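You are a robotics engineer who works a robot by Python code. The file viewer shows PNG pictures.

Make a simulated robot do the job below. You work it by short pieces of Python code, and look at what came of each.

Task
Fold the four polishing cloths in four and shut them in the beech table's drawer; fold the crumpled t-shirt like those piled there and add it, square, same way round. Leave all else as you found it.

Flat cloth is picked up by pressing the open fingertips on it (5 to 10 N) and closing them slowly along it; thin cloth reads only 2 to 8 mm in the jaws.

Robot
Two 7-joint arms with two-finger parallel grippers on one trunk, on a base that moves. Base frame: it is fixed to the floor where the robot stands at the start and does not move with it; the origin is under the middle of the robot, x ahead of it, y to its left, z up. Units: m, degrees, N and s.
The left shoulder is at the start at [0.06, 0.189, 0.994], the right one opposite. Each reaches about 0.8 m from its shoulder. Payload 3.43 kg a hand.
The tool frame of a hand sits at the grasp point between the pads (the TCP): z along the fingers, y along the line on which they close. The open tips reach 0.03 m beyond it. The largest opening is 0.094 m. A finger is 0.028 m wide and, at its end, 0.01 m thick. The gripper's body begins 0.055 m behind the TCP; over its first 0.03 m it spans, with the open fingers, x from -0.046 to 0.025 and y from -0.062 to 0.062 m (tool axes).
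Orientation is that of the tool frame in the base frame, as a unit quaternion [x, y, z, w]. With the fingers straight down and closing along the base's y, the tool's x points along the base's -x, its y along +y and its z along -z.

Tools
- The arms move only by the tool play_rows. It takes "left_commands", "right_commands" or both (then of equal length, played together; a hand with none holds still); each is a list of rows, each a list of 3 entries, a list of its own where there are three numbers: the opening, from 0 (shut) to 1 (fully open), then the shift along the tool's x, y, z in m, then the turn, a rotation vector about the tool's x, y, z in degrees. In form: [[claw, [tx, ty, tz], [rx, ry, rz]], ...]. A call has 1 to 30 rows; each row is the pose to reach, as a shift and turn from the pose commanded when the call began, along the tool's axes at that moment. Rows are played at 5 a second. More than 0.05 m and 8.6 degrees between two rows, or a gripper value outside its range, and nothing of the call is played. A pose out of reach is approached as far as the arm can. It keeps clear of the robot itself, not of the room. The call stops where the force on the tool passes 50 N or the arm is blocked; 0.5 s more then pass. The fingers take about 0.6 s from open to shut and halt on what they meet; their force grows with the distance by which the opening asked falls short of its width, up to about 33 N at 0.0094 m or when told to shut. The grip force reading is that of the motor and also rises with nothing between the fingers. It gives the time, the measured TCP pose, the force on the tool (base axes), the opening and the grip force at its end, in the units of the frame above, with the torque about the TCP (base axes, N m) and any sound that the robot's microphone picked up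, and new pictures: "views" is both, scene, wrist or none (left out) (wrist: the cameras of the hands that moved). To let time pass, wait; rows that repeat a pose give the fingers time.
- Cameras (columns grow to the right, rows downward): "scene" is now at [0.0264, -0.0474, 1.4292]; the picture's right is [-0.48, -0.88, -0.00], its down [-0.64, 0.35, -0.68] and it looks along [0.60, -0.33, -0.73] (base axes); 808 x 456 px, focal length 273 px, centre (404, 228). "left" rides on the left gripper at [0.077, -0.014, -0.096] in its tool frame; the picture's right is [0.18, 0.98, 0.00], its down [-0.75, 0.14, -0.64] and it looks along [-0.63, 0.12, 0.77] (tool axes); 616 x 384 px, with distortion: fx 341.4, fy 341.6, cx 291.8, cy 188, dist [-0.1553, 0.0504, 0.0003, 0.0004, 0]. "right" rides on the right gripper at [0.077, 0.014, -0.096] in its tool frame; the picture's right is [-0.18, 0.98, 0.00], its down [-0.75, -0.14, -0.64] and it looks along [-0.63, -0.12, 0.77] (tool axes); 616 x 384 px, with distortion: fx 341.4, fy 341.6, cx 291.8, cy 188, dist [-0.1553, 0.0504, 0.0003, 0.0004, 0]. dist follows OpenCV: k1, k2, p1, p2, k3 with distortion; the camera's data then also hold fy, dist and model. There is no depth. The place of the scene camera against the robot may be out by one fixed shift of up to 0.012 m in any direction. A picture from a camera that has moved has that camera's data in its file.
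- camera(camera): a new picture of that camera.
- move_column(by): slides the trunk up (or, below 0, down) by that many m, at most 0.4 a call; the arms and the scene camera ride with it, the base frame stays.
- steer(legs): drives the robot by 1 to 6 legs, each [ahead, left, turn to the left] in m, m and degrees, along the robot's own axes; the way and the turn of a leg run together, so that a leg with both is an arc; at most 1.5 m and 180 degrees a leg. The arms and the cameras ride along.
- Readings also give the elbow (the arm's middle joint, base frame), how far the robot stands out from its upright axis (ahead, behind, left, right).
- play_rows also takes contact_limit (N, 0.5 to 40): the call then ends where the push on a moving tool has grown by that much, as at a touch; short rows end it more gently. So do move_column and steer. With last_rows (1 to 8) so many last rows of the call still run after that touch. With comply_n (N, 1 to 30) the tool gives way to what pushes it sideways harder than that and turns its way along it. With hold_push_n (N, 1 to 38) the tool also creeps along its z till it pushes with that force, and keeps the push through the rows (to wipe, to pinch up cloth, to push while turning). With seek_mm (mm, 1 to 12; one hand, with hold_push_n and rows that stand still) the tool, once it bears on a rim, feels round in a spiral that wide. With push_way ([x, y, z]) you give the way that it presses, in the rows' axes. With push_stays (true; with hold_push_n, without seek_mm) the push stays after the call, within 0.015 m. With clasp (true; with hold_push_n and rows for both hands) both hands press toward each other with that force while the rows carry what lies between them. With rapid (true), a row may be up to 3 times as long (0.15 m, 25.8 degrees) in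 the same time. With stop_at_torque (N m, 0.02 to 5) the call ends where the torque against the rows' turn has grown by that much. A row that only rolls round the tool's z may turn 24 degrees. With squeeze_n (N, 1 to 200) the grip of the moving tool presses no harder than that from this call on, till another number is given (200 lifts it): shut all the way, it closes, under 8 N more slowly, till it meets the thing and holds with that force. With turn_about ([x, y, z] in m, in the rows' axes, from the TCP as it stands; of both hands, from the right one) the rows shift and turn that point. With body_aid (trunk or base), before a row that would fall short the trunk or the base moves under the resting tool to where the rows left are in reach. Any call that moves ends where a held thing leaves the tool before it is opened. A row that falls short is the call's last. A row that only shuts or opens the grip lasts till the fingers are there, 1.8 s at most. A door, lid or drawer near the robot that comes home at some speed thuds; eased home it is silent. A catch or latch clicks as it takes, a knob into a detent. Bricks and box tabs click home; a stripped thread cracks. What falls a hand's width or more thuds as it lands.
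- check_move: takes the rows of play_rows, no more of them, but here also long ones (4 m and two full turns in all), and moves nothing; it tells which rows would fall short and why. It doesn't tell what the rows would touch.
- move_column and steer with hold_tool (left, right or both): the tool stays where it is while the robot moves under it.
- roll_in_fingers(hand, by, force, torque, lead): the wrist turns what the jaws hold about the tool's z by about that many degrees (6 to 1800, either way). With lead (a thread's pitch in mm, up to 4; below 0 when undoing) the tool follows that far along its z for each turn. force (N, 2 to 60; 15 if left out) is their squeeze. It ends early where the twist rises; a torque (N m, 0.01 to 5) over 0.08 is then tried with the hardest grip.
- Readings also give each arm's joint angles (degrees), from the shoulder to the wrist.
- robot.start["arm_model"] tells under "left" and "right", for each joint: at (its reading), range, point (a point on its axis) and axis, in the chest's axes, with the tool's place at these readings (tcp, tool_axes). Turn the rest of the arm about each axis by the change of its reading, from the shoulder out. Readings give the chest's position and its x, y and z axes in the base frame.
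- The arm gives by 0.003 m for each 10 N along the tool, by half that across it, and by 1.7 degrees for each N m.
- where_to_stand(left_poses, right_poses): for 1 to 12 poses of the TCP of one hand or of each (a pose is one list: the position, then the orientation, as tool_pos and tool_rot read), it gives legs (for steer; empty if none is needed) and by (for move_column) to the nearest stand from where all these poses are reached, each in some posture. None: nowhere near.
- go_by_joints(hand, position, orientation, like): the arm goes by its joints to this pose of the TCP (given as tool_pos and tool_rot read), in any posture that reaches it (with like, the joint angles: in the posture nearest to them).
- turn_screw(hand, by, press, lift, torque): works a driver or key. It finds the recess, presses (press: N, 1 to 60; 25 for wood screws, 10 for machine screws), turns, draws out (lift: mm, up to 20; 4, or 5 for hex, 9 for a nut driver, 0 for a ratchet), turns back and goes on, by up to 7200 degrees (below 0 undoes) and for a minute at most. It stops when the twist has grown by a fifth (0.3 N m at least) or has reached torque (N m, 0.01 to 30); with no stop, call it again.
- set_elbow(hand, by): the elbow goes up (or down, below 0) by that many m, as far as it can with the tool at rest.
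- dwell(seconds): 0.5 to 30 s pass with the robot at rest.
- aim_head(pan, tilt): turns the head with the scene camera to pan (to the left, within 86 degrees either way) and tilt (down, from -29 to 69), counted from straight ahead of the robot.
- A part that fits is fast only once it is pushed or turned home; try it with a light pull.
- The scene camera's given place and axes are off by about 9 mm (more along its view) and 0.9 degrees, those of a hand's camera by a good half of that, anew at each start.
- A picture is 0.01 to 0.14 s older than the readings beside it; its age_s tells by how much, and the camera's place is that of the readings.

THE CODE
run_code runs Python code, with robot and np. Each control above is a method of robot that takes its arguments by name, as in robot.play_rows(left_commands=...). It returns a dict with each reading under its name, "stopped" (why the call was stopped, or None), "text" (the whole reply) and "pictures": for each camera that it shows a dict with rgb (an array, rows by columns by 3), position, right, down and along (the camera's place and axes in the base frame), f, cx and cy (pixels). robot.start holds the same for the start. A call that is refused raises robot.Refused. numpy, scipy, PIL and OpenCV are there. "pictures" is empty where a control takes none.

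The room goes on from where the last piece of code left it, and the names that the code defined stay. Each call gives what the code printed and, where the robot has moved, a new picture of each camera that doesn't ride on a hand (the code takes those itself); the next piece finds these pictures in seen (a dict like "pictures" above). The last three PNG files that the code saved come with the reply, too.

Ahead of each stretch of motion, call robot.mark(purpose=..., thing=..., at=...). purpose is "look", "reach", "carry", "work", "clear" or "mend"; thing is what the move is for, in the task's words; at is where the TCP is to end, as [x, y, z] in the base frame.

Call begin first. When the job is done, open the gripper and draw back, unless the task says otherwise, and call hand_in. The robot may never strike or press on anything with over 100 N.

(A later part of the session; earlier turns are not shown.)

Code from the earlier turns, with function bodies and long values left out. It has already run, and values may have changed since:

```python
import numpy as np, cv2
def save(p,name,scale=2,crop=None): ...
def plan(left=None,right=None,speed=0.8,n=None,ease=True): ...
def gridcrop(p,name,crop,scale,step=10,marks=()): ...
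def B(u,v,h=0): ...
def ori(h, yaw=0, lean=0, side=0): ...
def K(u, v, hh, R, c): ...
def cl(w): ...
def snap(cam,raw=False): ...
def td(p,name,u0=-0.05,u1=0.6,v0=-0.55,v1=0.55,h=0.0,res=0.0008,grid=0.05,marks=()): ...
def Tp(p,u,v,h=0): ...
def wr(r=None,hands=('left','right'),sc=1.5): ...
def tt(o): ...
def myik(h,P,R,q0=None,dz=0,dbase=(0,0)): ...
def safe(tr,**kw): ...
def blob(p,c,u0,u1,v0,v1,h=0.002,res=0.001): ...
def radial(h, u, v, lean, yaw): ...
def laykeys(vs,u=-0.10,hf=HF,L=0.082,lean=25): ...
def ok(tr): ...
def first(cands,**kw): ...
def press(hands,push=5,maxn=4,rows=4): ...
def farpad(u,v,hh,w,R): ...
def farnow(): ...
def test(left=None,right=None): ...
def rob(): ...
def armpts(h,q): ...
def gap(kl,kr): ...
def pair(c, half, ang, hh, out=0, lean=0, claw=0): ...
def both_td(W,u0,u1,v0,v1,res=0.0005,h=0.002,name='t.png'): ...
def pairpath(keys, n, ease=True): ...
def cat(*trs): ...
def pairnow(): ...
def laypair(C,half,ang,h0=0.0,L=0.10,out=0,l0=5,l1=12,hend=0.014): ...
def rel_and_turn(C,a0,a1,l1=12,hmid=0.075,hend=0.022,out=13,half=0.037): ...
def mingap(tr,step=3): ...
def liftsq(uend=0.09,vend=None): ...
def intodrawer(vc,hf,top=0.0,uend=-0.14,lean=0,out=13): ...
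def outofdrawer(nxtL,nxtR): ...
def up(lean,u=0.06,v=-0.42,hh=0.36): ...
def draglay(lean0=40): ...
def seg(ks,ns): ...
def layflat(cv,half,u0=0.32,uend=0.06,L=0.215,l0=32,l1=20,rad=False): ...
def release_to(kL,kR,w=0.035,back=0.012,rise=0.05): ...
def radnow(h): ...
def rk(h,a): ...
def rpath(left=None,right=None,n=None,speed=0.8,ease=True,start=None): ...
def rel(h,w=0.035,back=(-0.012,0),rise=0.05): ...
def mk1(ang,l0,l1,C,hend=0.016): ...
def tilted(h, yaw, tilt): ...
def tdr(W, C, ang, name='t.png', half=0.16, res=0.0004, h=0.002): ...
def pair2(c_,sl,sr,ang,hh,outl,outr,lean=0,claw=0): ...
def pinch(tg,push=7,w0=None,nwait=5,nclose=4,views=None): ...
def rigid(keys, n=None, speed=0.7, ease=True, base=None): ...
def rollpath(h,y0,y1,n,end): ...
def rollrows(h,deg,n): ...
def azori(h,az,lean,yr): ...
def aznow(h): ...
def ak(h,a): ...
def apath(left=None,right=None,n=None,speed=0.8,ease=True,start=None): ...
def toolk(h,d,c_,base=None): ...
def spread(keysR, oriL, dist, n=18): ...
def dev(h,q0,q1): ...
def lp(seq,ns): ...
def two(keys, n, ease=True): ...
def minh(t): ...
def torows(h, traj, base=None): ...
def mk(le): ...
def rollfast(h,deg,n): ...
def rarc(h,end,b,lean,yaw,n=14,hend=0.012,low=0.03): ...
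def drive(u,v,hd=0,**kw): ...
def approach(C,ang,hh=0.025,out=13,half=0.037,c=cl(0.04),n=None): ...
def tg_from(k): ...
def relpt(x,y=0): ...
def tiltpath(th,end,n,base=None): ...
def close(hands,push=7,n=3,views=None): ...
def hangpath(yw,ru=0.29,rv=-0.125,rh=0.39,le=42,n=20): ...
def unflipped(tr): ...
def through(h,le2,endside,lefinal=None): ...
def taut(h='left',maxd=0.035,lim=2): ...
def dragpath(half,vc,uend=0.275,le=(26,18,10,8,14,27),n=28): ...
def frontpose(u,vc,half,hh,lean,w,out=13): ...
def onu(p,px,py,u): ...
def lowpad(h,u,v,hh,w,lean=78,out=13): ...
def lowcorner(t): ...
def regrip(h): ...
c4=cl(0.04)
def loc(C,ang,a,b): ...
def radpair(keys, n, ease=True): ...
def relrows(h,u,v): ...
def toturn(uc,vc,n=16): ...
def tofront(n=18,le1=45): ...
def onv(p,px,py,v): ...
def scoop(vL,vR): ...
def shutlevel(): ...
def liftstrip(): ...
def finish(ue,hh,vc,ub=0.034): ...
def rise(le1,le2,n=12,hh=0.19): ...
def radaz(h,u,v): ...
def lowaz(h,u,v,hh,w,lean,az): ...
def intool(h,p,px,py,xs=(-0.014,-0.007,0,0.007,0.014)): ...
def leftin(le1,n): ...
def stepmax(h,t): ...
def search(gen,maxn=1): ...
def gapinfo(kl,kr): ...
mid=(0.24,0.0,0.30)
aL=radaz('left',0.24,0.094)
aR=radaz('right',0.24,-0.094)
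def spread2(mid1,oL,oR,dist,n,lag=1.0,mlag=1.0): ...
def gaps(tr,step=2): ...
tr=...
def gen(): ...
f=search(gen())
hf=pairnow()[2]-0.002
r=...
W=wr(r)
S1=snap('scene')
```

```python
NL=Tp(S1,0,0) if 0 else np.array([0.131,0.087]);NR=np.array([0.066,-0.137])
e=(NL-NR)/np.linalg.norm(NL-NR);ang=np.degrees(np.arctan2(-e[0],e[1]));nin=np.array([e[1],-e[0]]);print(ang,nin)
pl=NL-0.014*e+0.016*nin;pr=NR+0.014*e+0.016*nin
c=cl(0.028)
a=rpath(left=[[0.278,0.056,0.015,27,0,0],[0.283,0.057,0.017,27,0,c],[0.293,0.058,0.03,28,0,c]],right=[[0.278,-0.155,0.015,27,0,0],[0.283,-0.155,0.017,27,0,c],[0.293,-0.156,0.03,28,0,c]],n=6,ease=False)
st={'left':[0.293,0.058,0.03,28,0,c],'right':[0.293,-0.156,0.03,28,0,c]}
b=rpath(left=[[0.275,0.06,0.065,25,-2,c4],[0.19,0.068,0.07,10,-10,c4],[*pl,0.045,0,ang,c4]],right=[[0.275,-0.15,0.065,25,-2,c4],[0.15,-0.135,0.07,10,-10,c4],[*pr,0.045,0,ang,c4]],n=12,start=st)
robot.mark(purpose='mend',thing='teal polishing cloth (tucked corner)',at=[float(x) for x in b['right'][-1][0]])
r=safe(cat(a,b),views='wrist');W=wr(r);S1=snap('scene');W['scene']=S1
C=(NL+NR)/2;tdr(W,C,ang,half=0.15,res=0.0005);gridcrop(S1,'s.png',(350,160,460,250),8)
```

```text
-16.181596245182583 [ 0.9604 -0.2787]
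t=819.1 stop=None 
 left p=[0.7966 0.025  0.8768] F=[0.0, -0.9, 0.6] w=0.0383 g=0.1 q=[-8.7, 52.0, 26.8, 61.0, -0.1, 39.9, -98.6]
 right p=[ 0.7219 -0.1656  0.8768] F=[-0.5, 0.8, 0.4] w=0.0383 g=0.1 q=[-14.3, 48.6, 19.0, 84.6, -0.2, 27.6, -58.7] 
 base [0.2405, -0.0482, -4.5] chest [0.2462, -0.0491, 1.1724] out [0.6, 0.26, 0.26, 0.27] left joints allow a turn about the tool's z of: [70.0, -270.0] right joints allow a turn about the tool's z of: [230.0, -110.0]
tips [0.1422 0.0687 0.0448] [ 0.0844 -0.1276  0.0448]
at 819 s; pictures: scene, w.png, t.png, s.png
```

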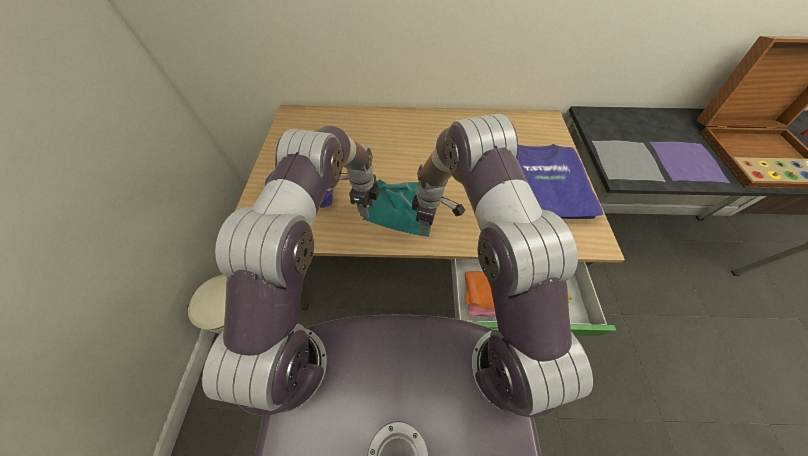

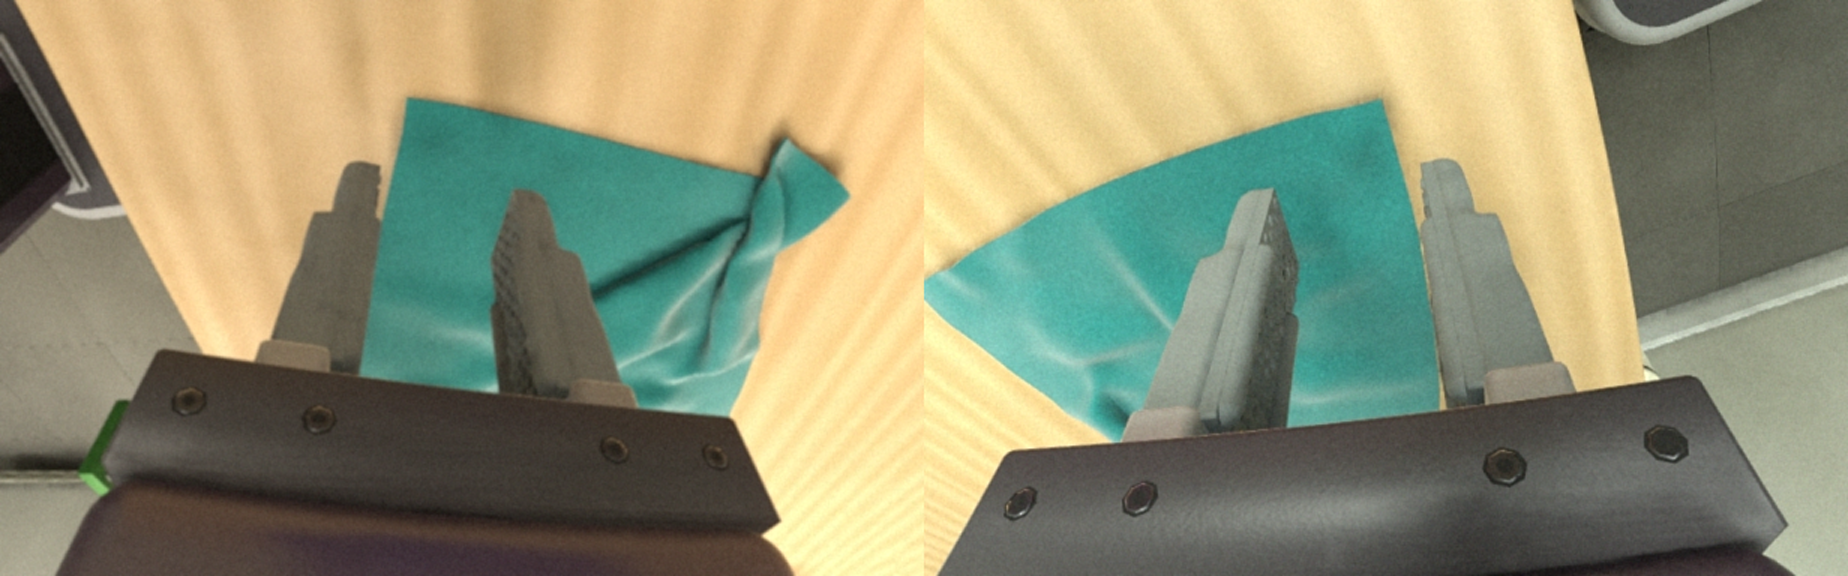

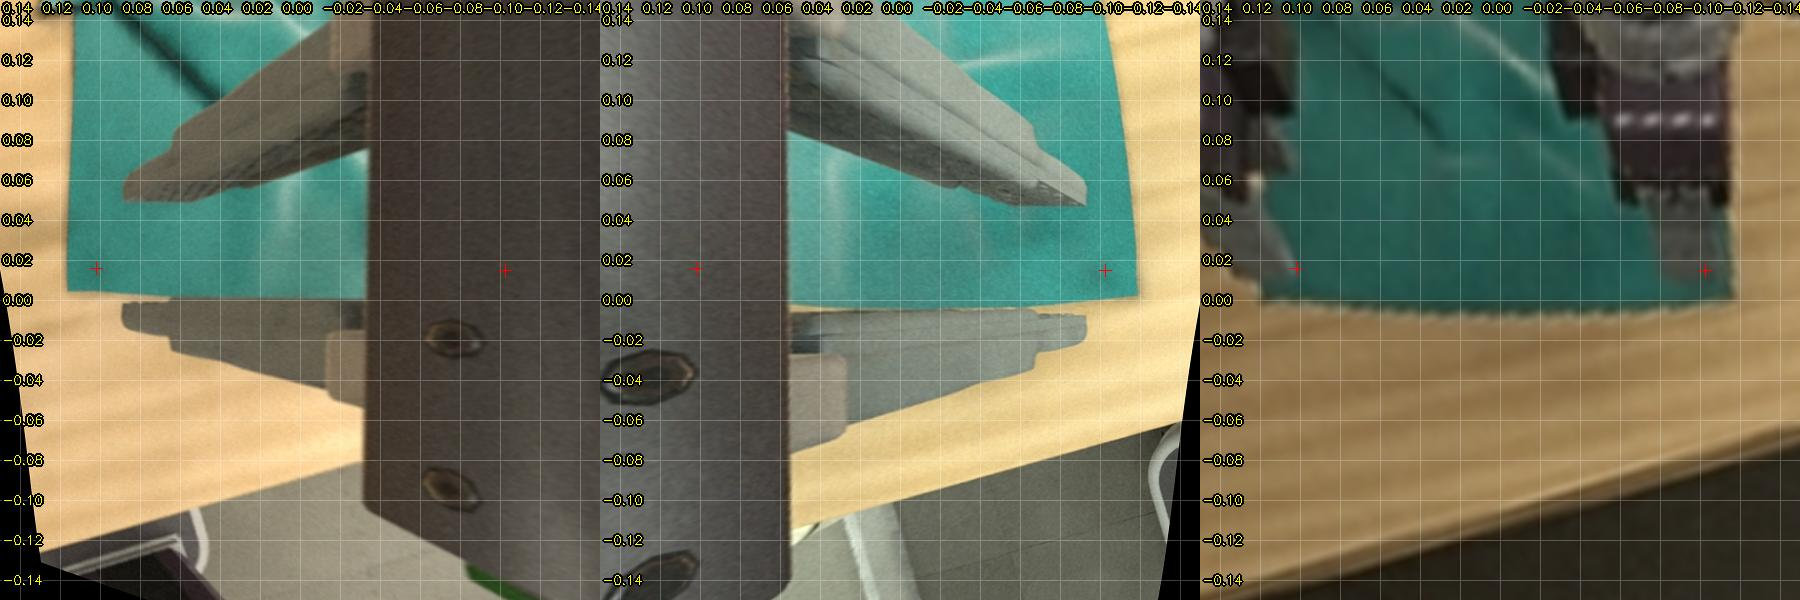

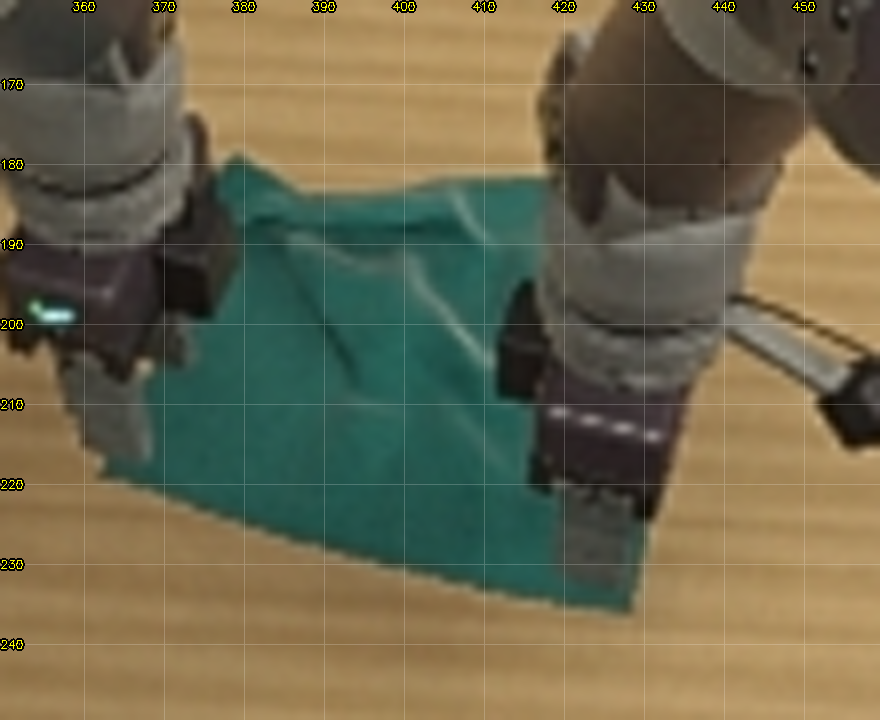

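```python
ims=[snap('left') for _ in range(6)];La=dict(ims[0]);La['rgb']=np.mean([i['rgb'] for i in ims],0).astype(np.uint8)
save(La,'a.png',6,(390,70,590,290))
td(La,'t.png',0.1,0.36,-0.15,0.11,0.004,0.0003,0.02)
```

```text
at 819 s; pictures: a.png, t.png
```

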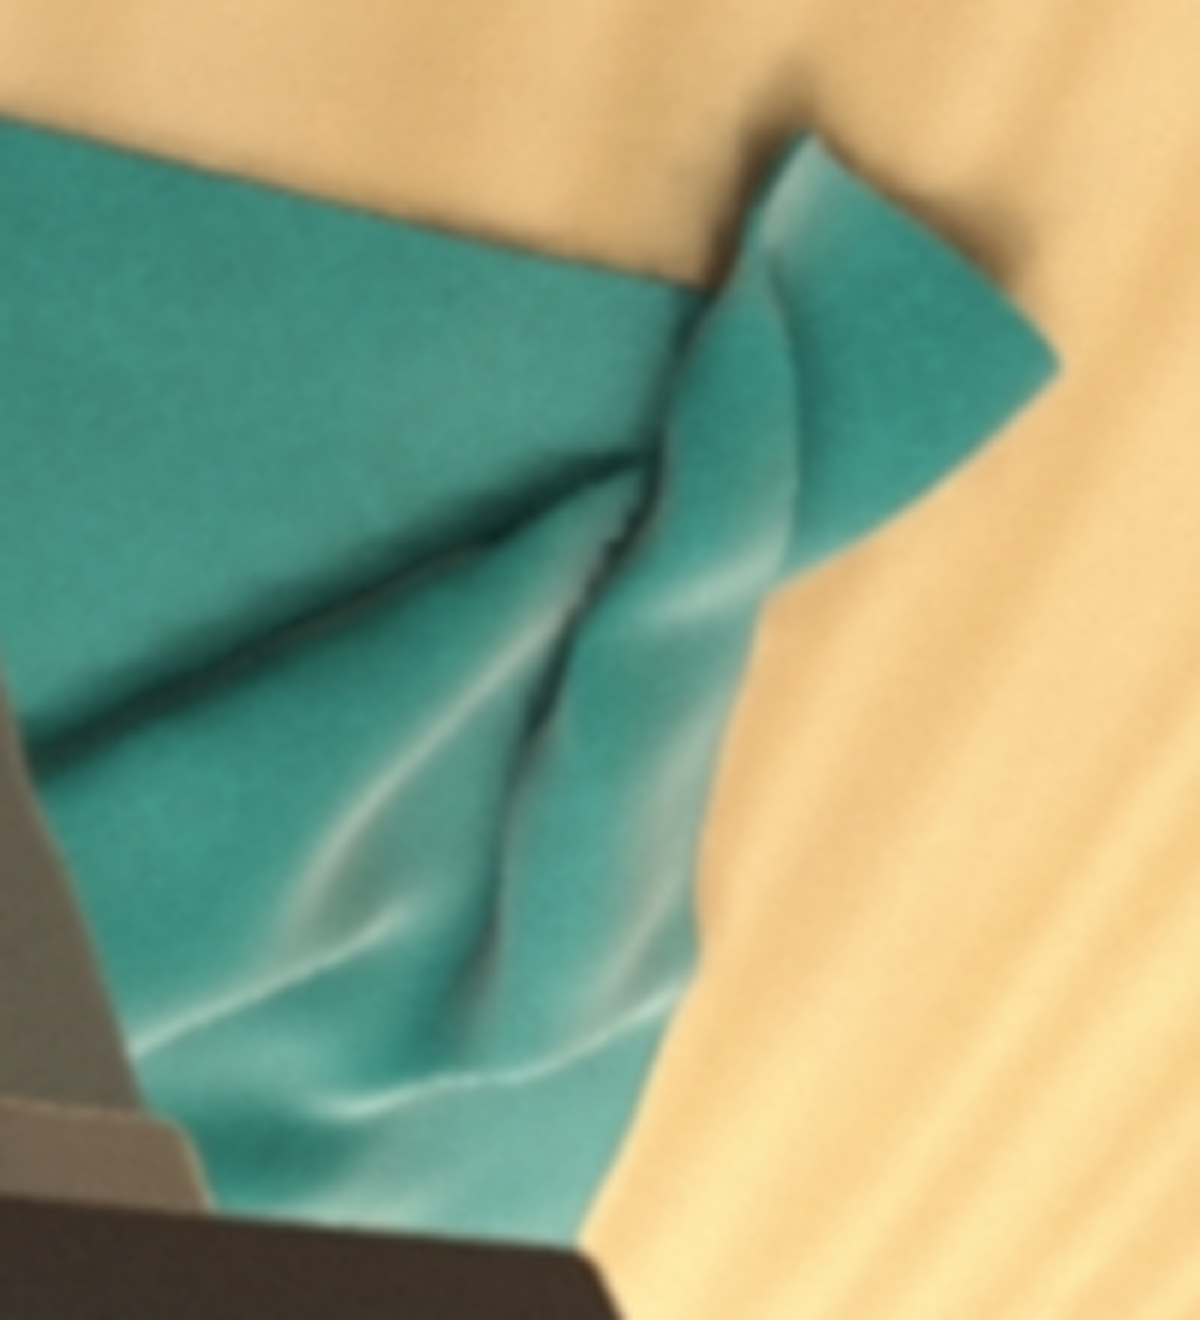

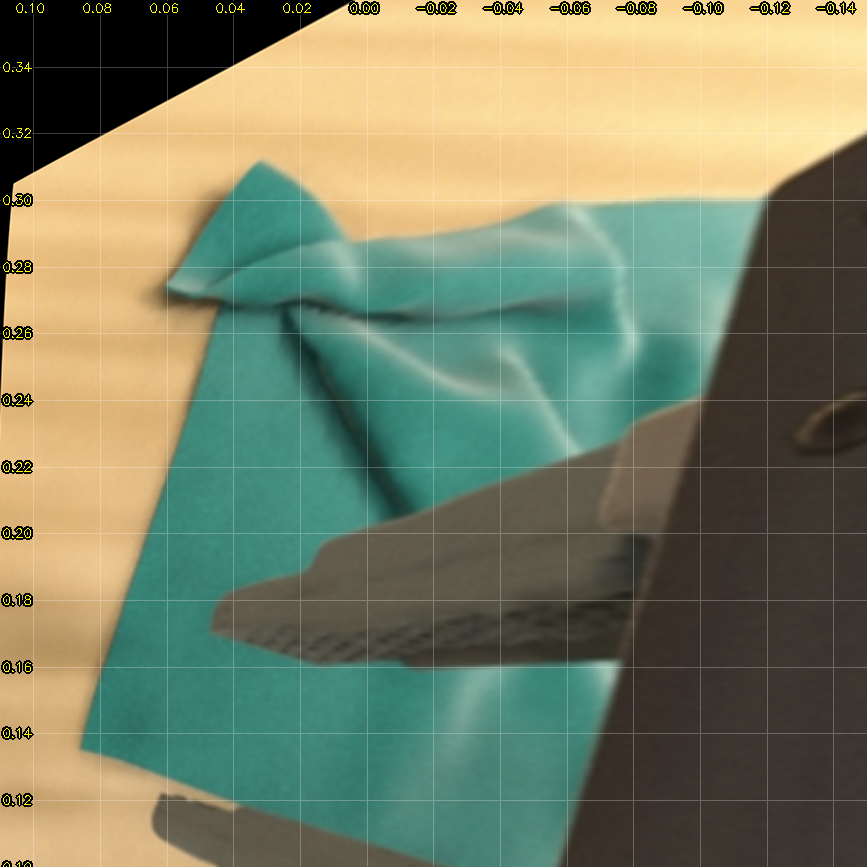

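```python
pl=loc(C,ang,0.018,0.101);pr=loc(C,ang,0.0165,-0.102)
RLo,RRo=ori('left',ang),ori('right',ang+2)
tr=plan(left=[K(*pl,0.008,RLo,c4)],right=[K(*pr,0.008,RRo,c4)],n=4)
robot.mark(purpose='mend',thing='teal polishing cloth (tucked corner)',at=[float(x) for x in B(*pr,0.03)])
r=safe(tr)
r=pinch({'left':(*pl,0.002,RLo),'right':(*pr,0.002,RRo)},push=6,nwait=1,nclose=3)
for h in('left','right'):
    if r[h+'_finger_force']<25: regrip(h)
W=wr()
```

```text
t=820.4 stop=None 
 left p=[0.7993 0.0237 0.8401] F=[-0.1, -0.6, 0.3] w=0.0383 g=0.0 q=[-8.8, 58.4, 26.1, 56.8, 0.0, 38.6, -98.0]
 right p=[ 0.7248 -0.166   0.8397] F=[-0.8, 0.7, 0.4] w=0.0383 g=0.1 q=[-14.2, 54.6, 19.5, 80.2, -0.1, 25.7, -60.4] 
 base [0.2405, -0.0482, -4.5] chest [0.2464, -0.0492, 1.1724] out [0.6, 0.26, 0.26, 0.27] left joints allow a turn about the tool's z of: [70.0, -270.0] right joints allow a turn about the tool's z of: [230.0, -110.0]
tips [0.1448 0.0677 0.0081] [ 0.0871 -0.1278  0.0077]
pressed {'left': (array([0.1442, 0.0666, 0.0014]), [-0.6, -0.8, 8.4]), 'right': (array([ 0.0851, -0.1268,  0.0007]), [0.5, 1.4, 3.9])}
t=830.6 stop=None 
 left p=[0.7979 0.0222 0.8337] F=[0.7, -0.3, 4.4] w=0.0030 g=7.6 q=[-9.0, 59.4, 26.2, 56.3, -0.2, 37.9, -97.6]
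 right p=[ 0.7229 -0.1653  0.8325] F=[-1.8, 0.8, 8.2] w=0.0023 g=33.1 q=[-14.3, 55.3, 20.1, 80.0, -0.2, 24.1, -60.7] 
 base [0.2405, -0.0481, -4.5] chest [0.2449, -0.0492, 1.1725] out [0.6, 0.26, 0.26, 0.27] left joints allow a turn about the tool's z of: [70.0, -270.0] right joints allow a turn about the tool's z of: [230.0, -110.0]
t=831.8 stop=None 
 left p=[0.7983 0.0225 0.8336] F=[0.0, -0.8, 4.9] w=0.0026 g=33.1 q=[-9.0, 59.4, 26.3, 56.3, -0.2, 37.6, -97.7]
 right p=[ 0.7228 -0.1653  0.8325] F=[-1.4, 0.8, 7.7] w=0.0023 g=32.3 q=[-14.3, 55.3, 20.1, 80.0, -0.3, 24.1, -60.7] 
 base [0.2405, -0.0482, -4.5] chest [0.2447, -0.0493, 1.1725] out [0.6, 0.26, 0.26, 0.27] left joints allow a turn about the tool's z of: [70.0, -270.0]
at 832 s; pictures: scene, w.png
```

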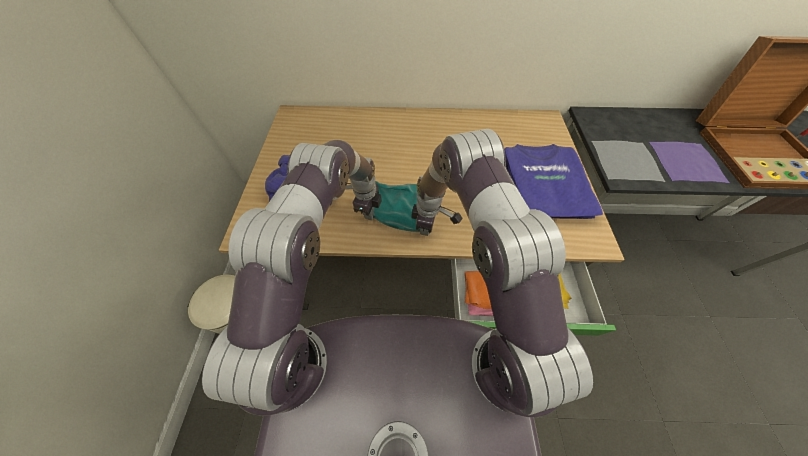

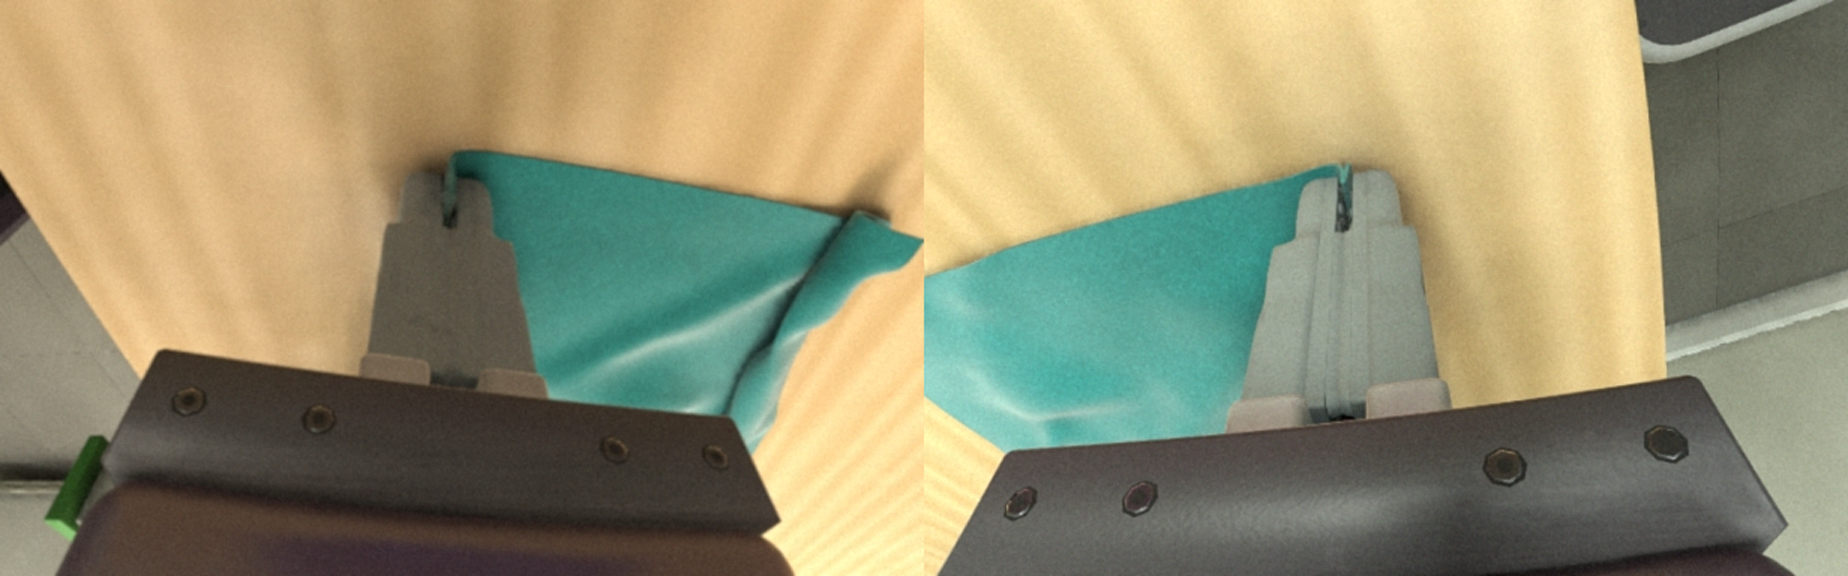

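```python
pn=pairnow();hf=pn[2];print(pn)
def gen():
    for n in (14,16): yield n,radpair([[0.10,-0.033,hf,-13,0.07,4,0],[0.09,-0.04,hf,-6,0.17,12,0],[0.06,-0.05,hf,0,0.28,22,0]],n)
f=search(gen());r=safe(f[0][1]);robot.dwell(seconds=1.0);W=wr();S1=snap('scene');gridcrop(S1,'s.png',(340,160,470,260),8)
```

```text
[np.float64(0.11479692690465486), np.float64(-0.030405135337293762), np.float64(0.10121849490474276), np.float64(-16.8874332979224), np.float64(0.0010509301611339452)]
found [14]
t=835.0 stop=None 
 left p=[0.7029 0.0185 1.1083] F=[0.2, -0.8, 0.6] w=0.0026 g=32.8 q=[-12.4, -2.9, 32.7, 101.4, 0.8, 27.2, -79.3]
 right p=[ 0.6851 -0.1898  1.1074] F=[-0.5, 1.2, 0.3] w=0.0023 g=33.0 q=[-11.4, 4.9, 17.6, 112.4, 1.4, 23.3, -79.0] 
 base [0.2405, -0.0482, -4.5] chest [0.2438, -0.0493, 1.1721] out [0.48, 0.26, 0.27, 0.27] left joints allow a turn about the tool's z of: [90.0, -250.0] right joints allow a turn about the tool's z of: [250.0, -90.0]
tips [0.0601 0.0517 0.2784] [ 0.0606 -0.1523  0.2776]
at 837 s; pictures: scene, w.png, s.png
```

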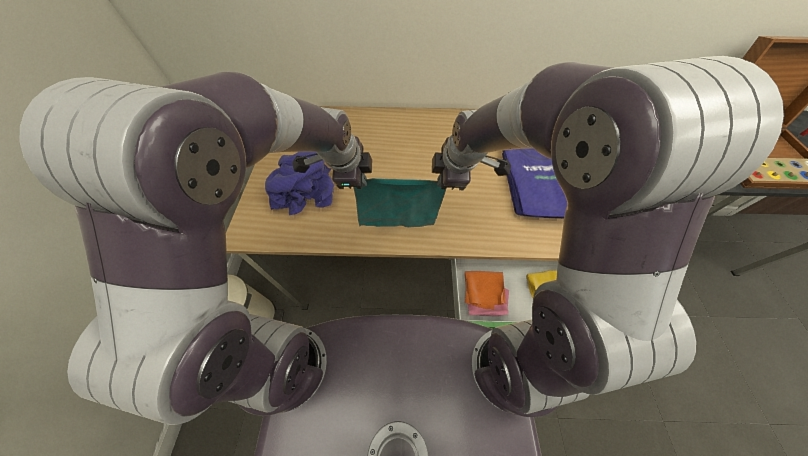

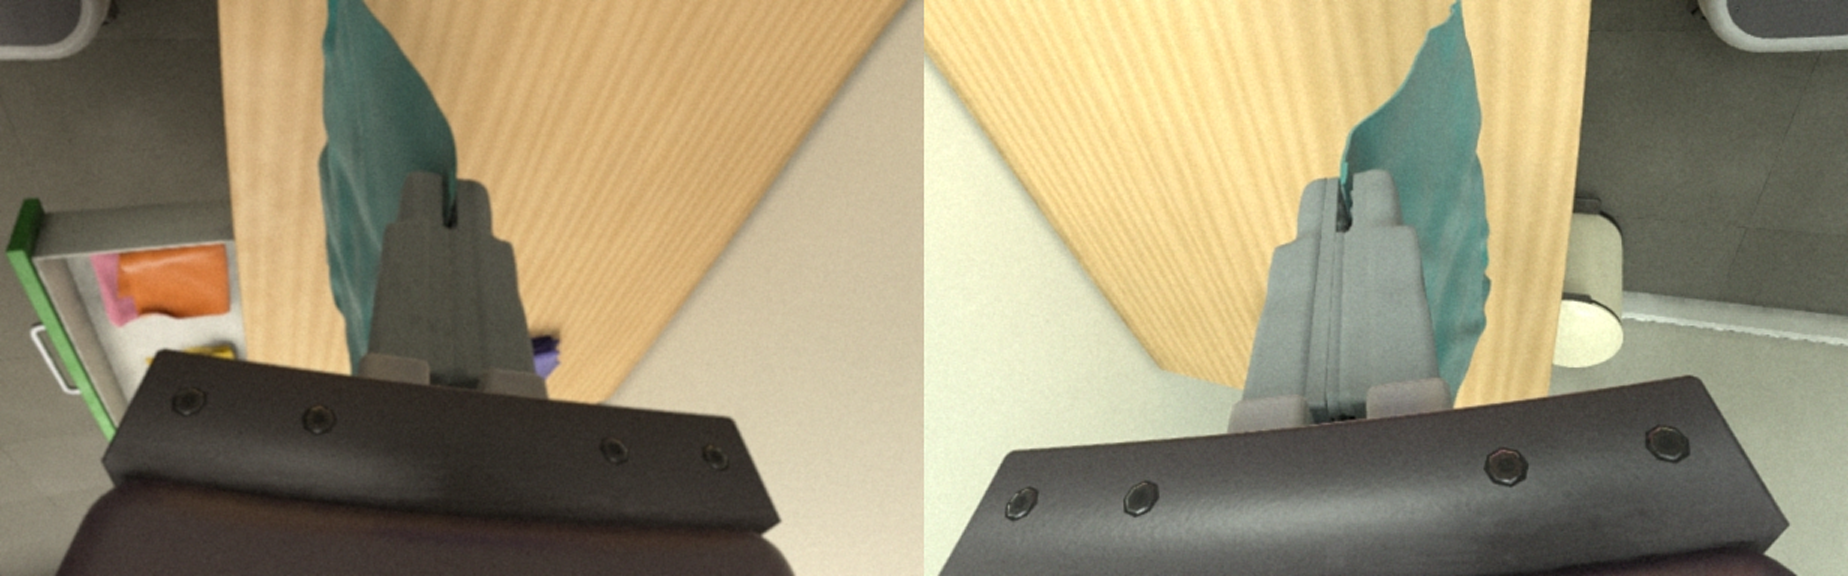

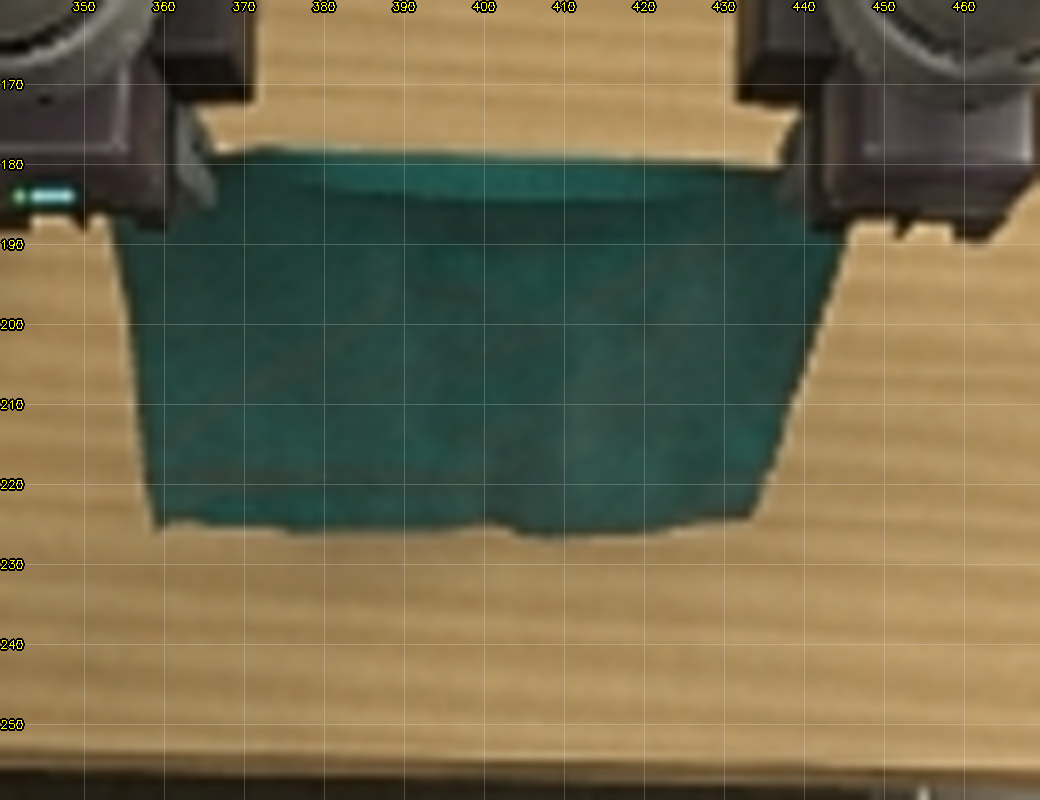

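```python
robot.mark(purpose='work',thing='teal polishing cloth (spread it)',at=[float(x) for x in B(0.275,-0.152,0.055)])
hf=pairnow()[2]-0.001
r=first([dragpath(hf,-0.05),dragpath(hf,-0.05,le=(26,20,14,12,16,27)),dragpath(hf,-0.05,le=(22,10,2,2,10,27))],views='wrist')
W=wr(r);S1=snap('scene');W['scene']=S1
both_td(W,0.0,0.36,-0.22,0.12,res=0.0006,h=0.003)
```

```text
variant 0
t=843.1 stop=None 
 left p=[ 0.915  -0.0009  0.8544] F=[0.0, -0.4, 0.9] w=0.0026 g=33.2 q=[-8.6, 69.8, 12.8, 55.7, -0.5, 14.5, -81.4]
 right p=[ 0.8975 -0.2068  0.8538] F=[-0.5, 1.0, 0.1] w=0.0023 g=33.0 q=[-7.6, 67.4, 17.1, 53.9, -0.7, 14.5, -80.9] 
 base [0.2405, -0.0482, -4.5] chest [0.2471, -0.0497, 1.1763] out [0.69, 0.26, 0.26, 0.26] left joints allow a turn about the tool's z of: [90.0, -250.0] right joints allow a turn about the tool's z of: [250.0, -90.0]
tips [0.2758 0.0515 0.0257] [ 0.2763 -0.1514  0.0251]
at 843 s; pictures: scene, w.png, t.png
```

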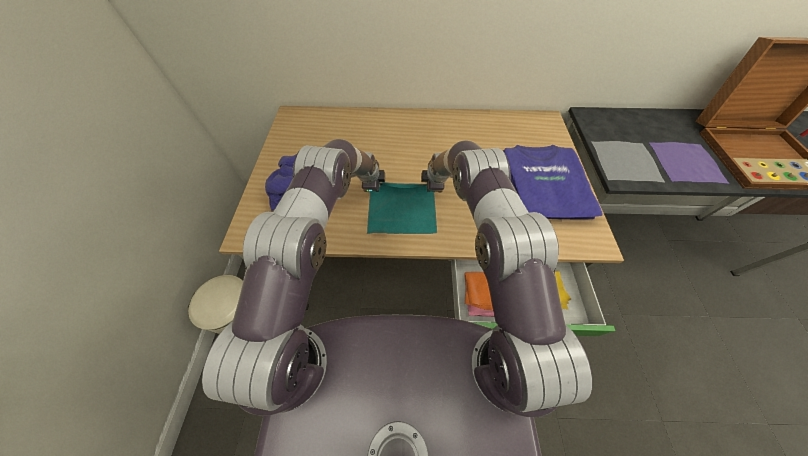

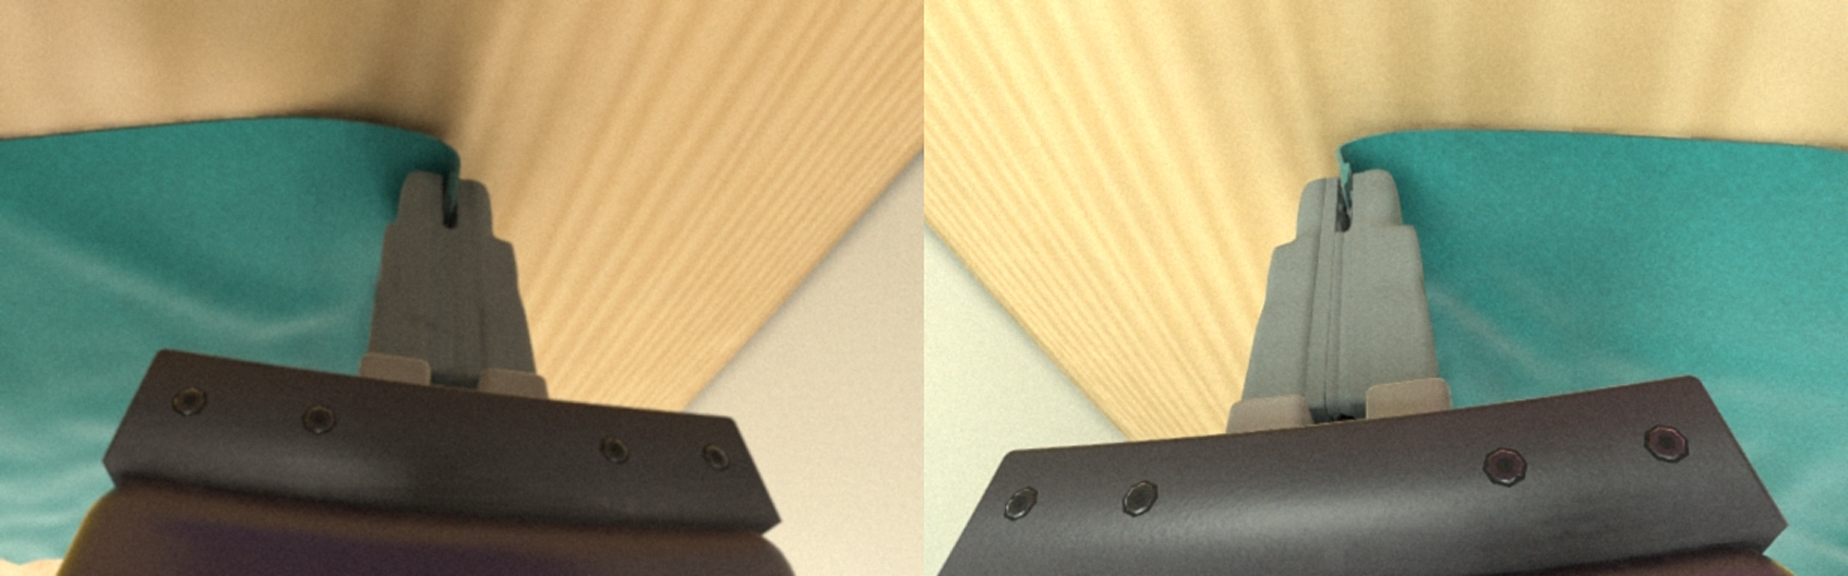

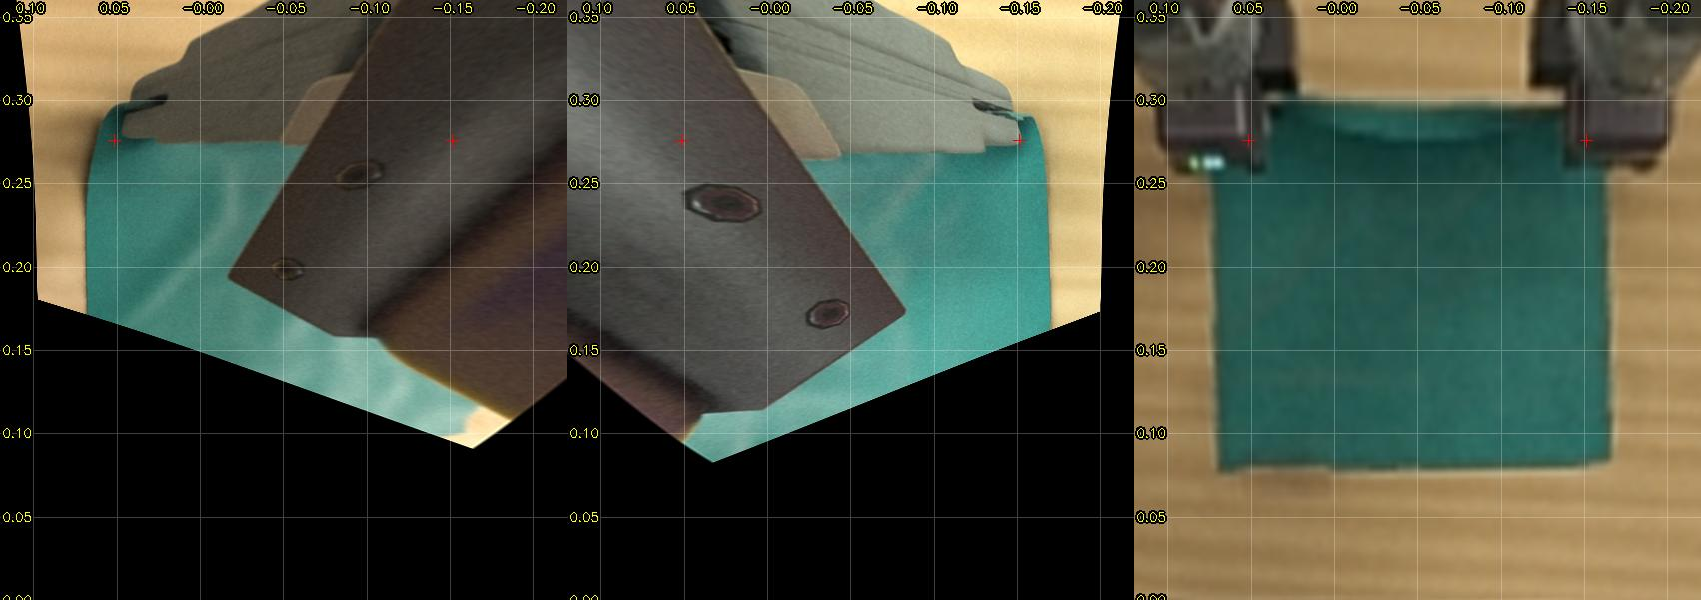

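```python
tr={'left':rarc('left',(0.101,0.0525),0.06,30,0,low=0.02),'right':rarc('right',(0.103,-0.1505),0.06,30,0,low=0.02)}
part={h:tr[h][:13] for h in tr}
robot.mark(purpose='work',thing='teal polishing cloth (first fold)',at=[float(x) for x in tr['right'][-1][0]])
r=safe(part,views='wrist');W=wr(r);S1=snap('scene');W['scene']=S1
both_td(W,0.0,0.26,-0.2,0.11,res=0.0005,h=0.002)
```

```text
t=846.3 stop=None 
 left p=[0.7637 0.0147 0.8586] F=[0.1, -0.9, 0.6] w=0.0026 g=32.7 q=[-10.8, 42.3, 36.3, 89.5, -0.6, -17.9, -79.6]
 right p=[ 0.7466 -0.194   0.8586] F=[-0.5, 1.4, 0.2] w=0.0023 g=32.9 q=[-10.3, 41.7, 37.0, 89.7, 0.3, -18.2, -79.0] 
 base [0.2405, -0.0482, -4.5] chest [0.246, -0.0493, 1.1801] out [0.54, 0.26, 0.27, 0.26] left joints allow a turn about the tool's z of: [90.0, -250.0] right joints allow a turn about the tool's z of: [250.0, -90.0]
tips [0.1248 0.053  0.0306] [ 0.1259 -0.151   0.0305]
at 846 s; pictures: scene, w.png, t.png
```

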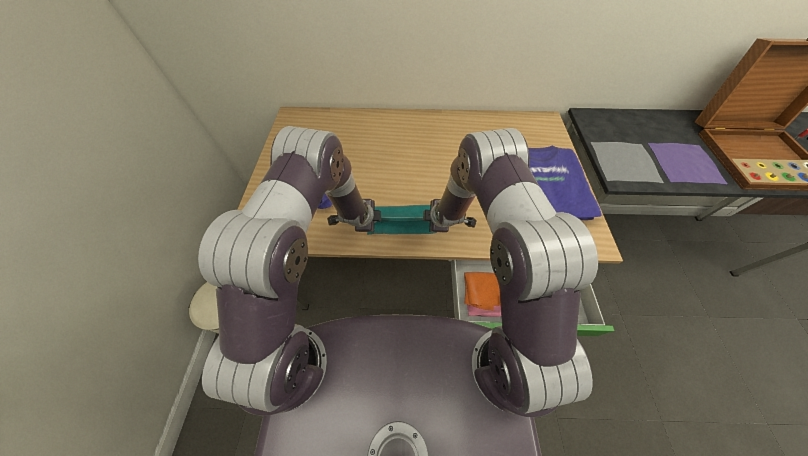

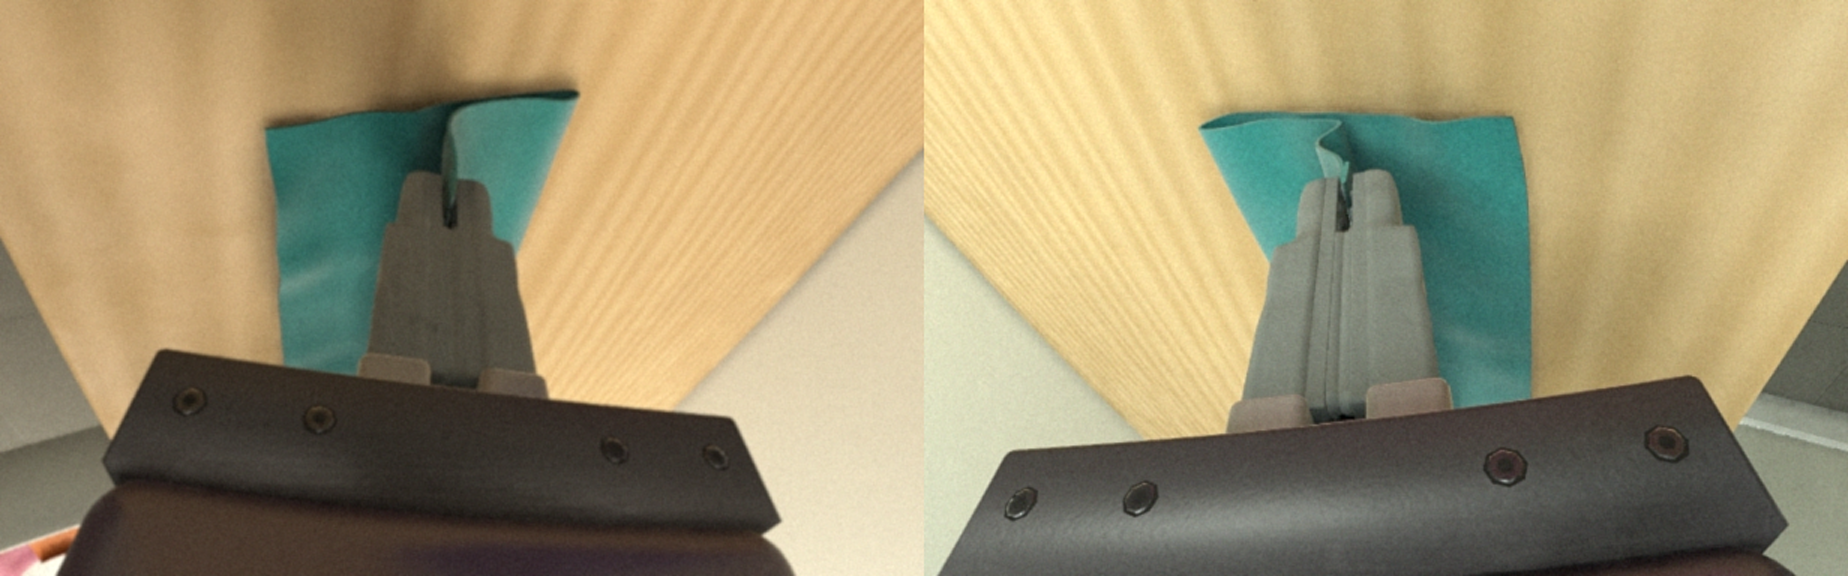

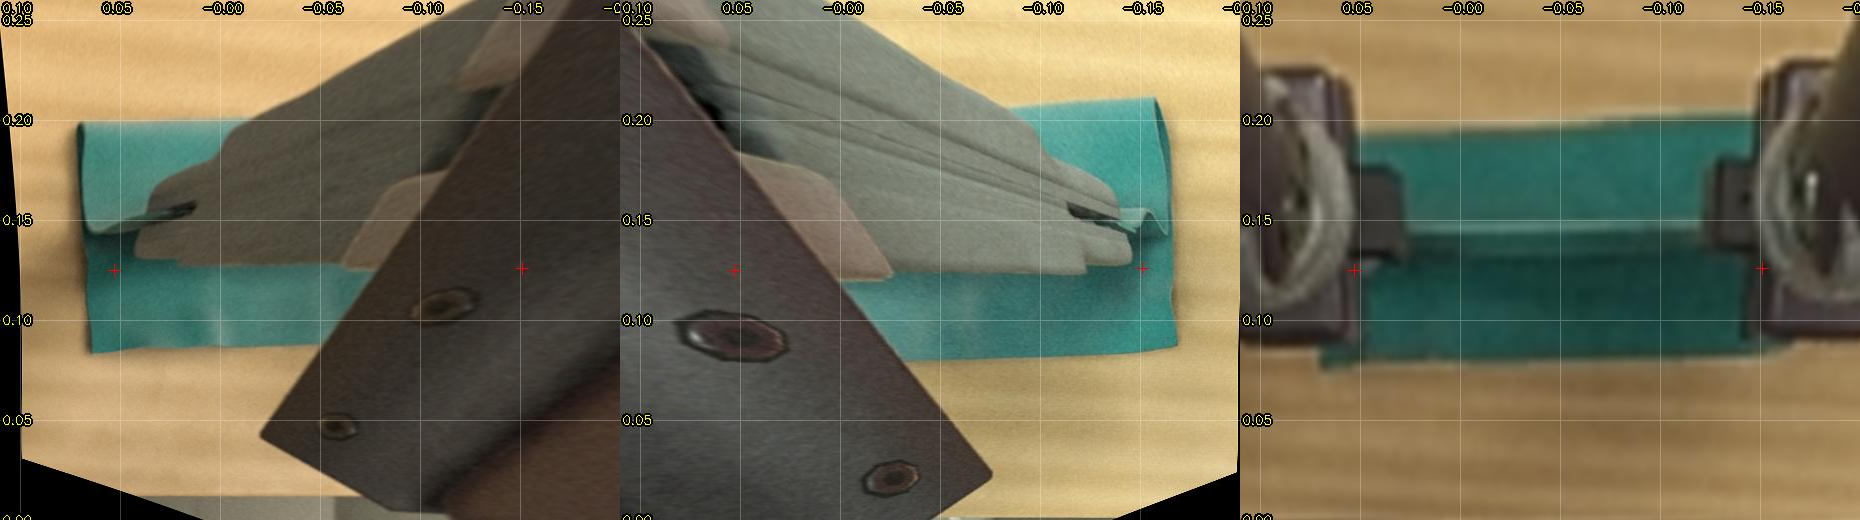

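```python
c=cl(0.028);vL,vR=0.0525,-0.151
a=rpath(left=[[0.112,vL,0.018,30,0,0],[0.102,vL,0.011,30,0,0]],right=[[0.114,vR,0.018,30,0,0],[0.104,vR,0.011,30,0,0]],n=4,ease=False)
r=safe(a)
b={'left':relrows('left',0.102,vL),'right':relrows('right',0.104,vR)}
robot.mark(purpose='clear',thing='teal polishing cloth',at=[float(x) for x in b['right'][-1][0]])
r=safe(b,views='wrist');W=wr(r);S1=snap('scene');W['scene']=S1
both_td(W,0.0,0.26,-0.2,0.11,res=0.0005,h=0.002)
```

```text
t=847.6 stop=None 
 left p=[0.7398 0.0162 0.8389] F=[0.1, -0.8, 0.4] w=0.0026 g=33.3 q=[-11.5, 43.1, 39.6, 91.1, 0.3, -24.2, -79.2]
 right p=[ 0.7245 -0.192   0.8387] F=[-0.4, 0.9, 0.3] w=0.0023 g=33.3 q=[-10.9, 42.8, 40.1, 90.9, 0.4, -23.9, -78.9] 
 base [0.2405, -0.0482, -4.5] chest [0.2457, -0.0493, 1.1801] out [0.52, 0.26, 0.27, 0.27] left joints allow a turn about the tool's z of: [90.0, -250.0] right joints allow a turn about the tool's z of: [250.0, -90.0]
tips [0.1011 0.0523 0.011 ] [ 0.1039 -0.1507  0.0107]
t=849.5 stop=None 
 left p=[0.7128 0.019  0.8894] F=[0.0, -0.9, 0.2] w=0.0271 g=0.1 q=[-12.0, 31.6, 39.0, 101.1, -0.5, -18.6, -78.2]
 right p=[ 0.6958 -0.19    0.8889] F=[-0.2, 0.9, 0.4] w=0.0264 g=0.0 q=[-11.5, 31.1, 39.8, 101.3, 0.1, -19.6, -77.8] 
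 base [0.2405, -0.0482, -4.5] chest [0.245, -0.0494, 1.1801] out [0.5, 0.26, 0.27, 0.27] left joints allow a turn about the tool's z of: [90.0, -250.0] right joints allow a turn about the tool's z of: [250.0, -90.0]
tips [0.0724 0.0528 0.0606] [ 0.0738 -0.1512  0.0602]
at 849 s; pictures: scene, w.png, t.png
```

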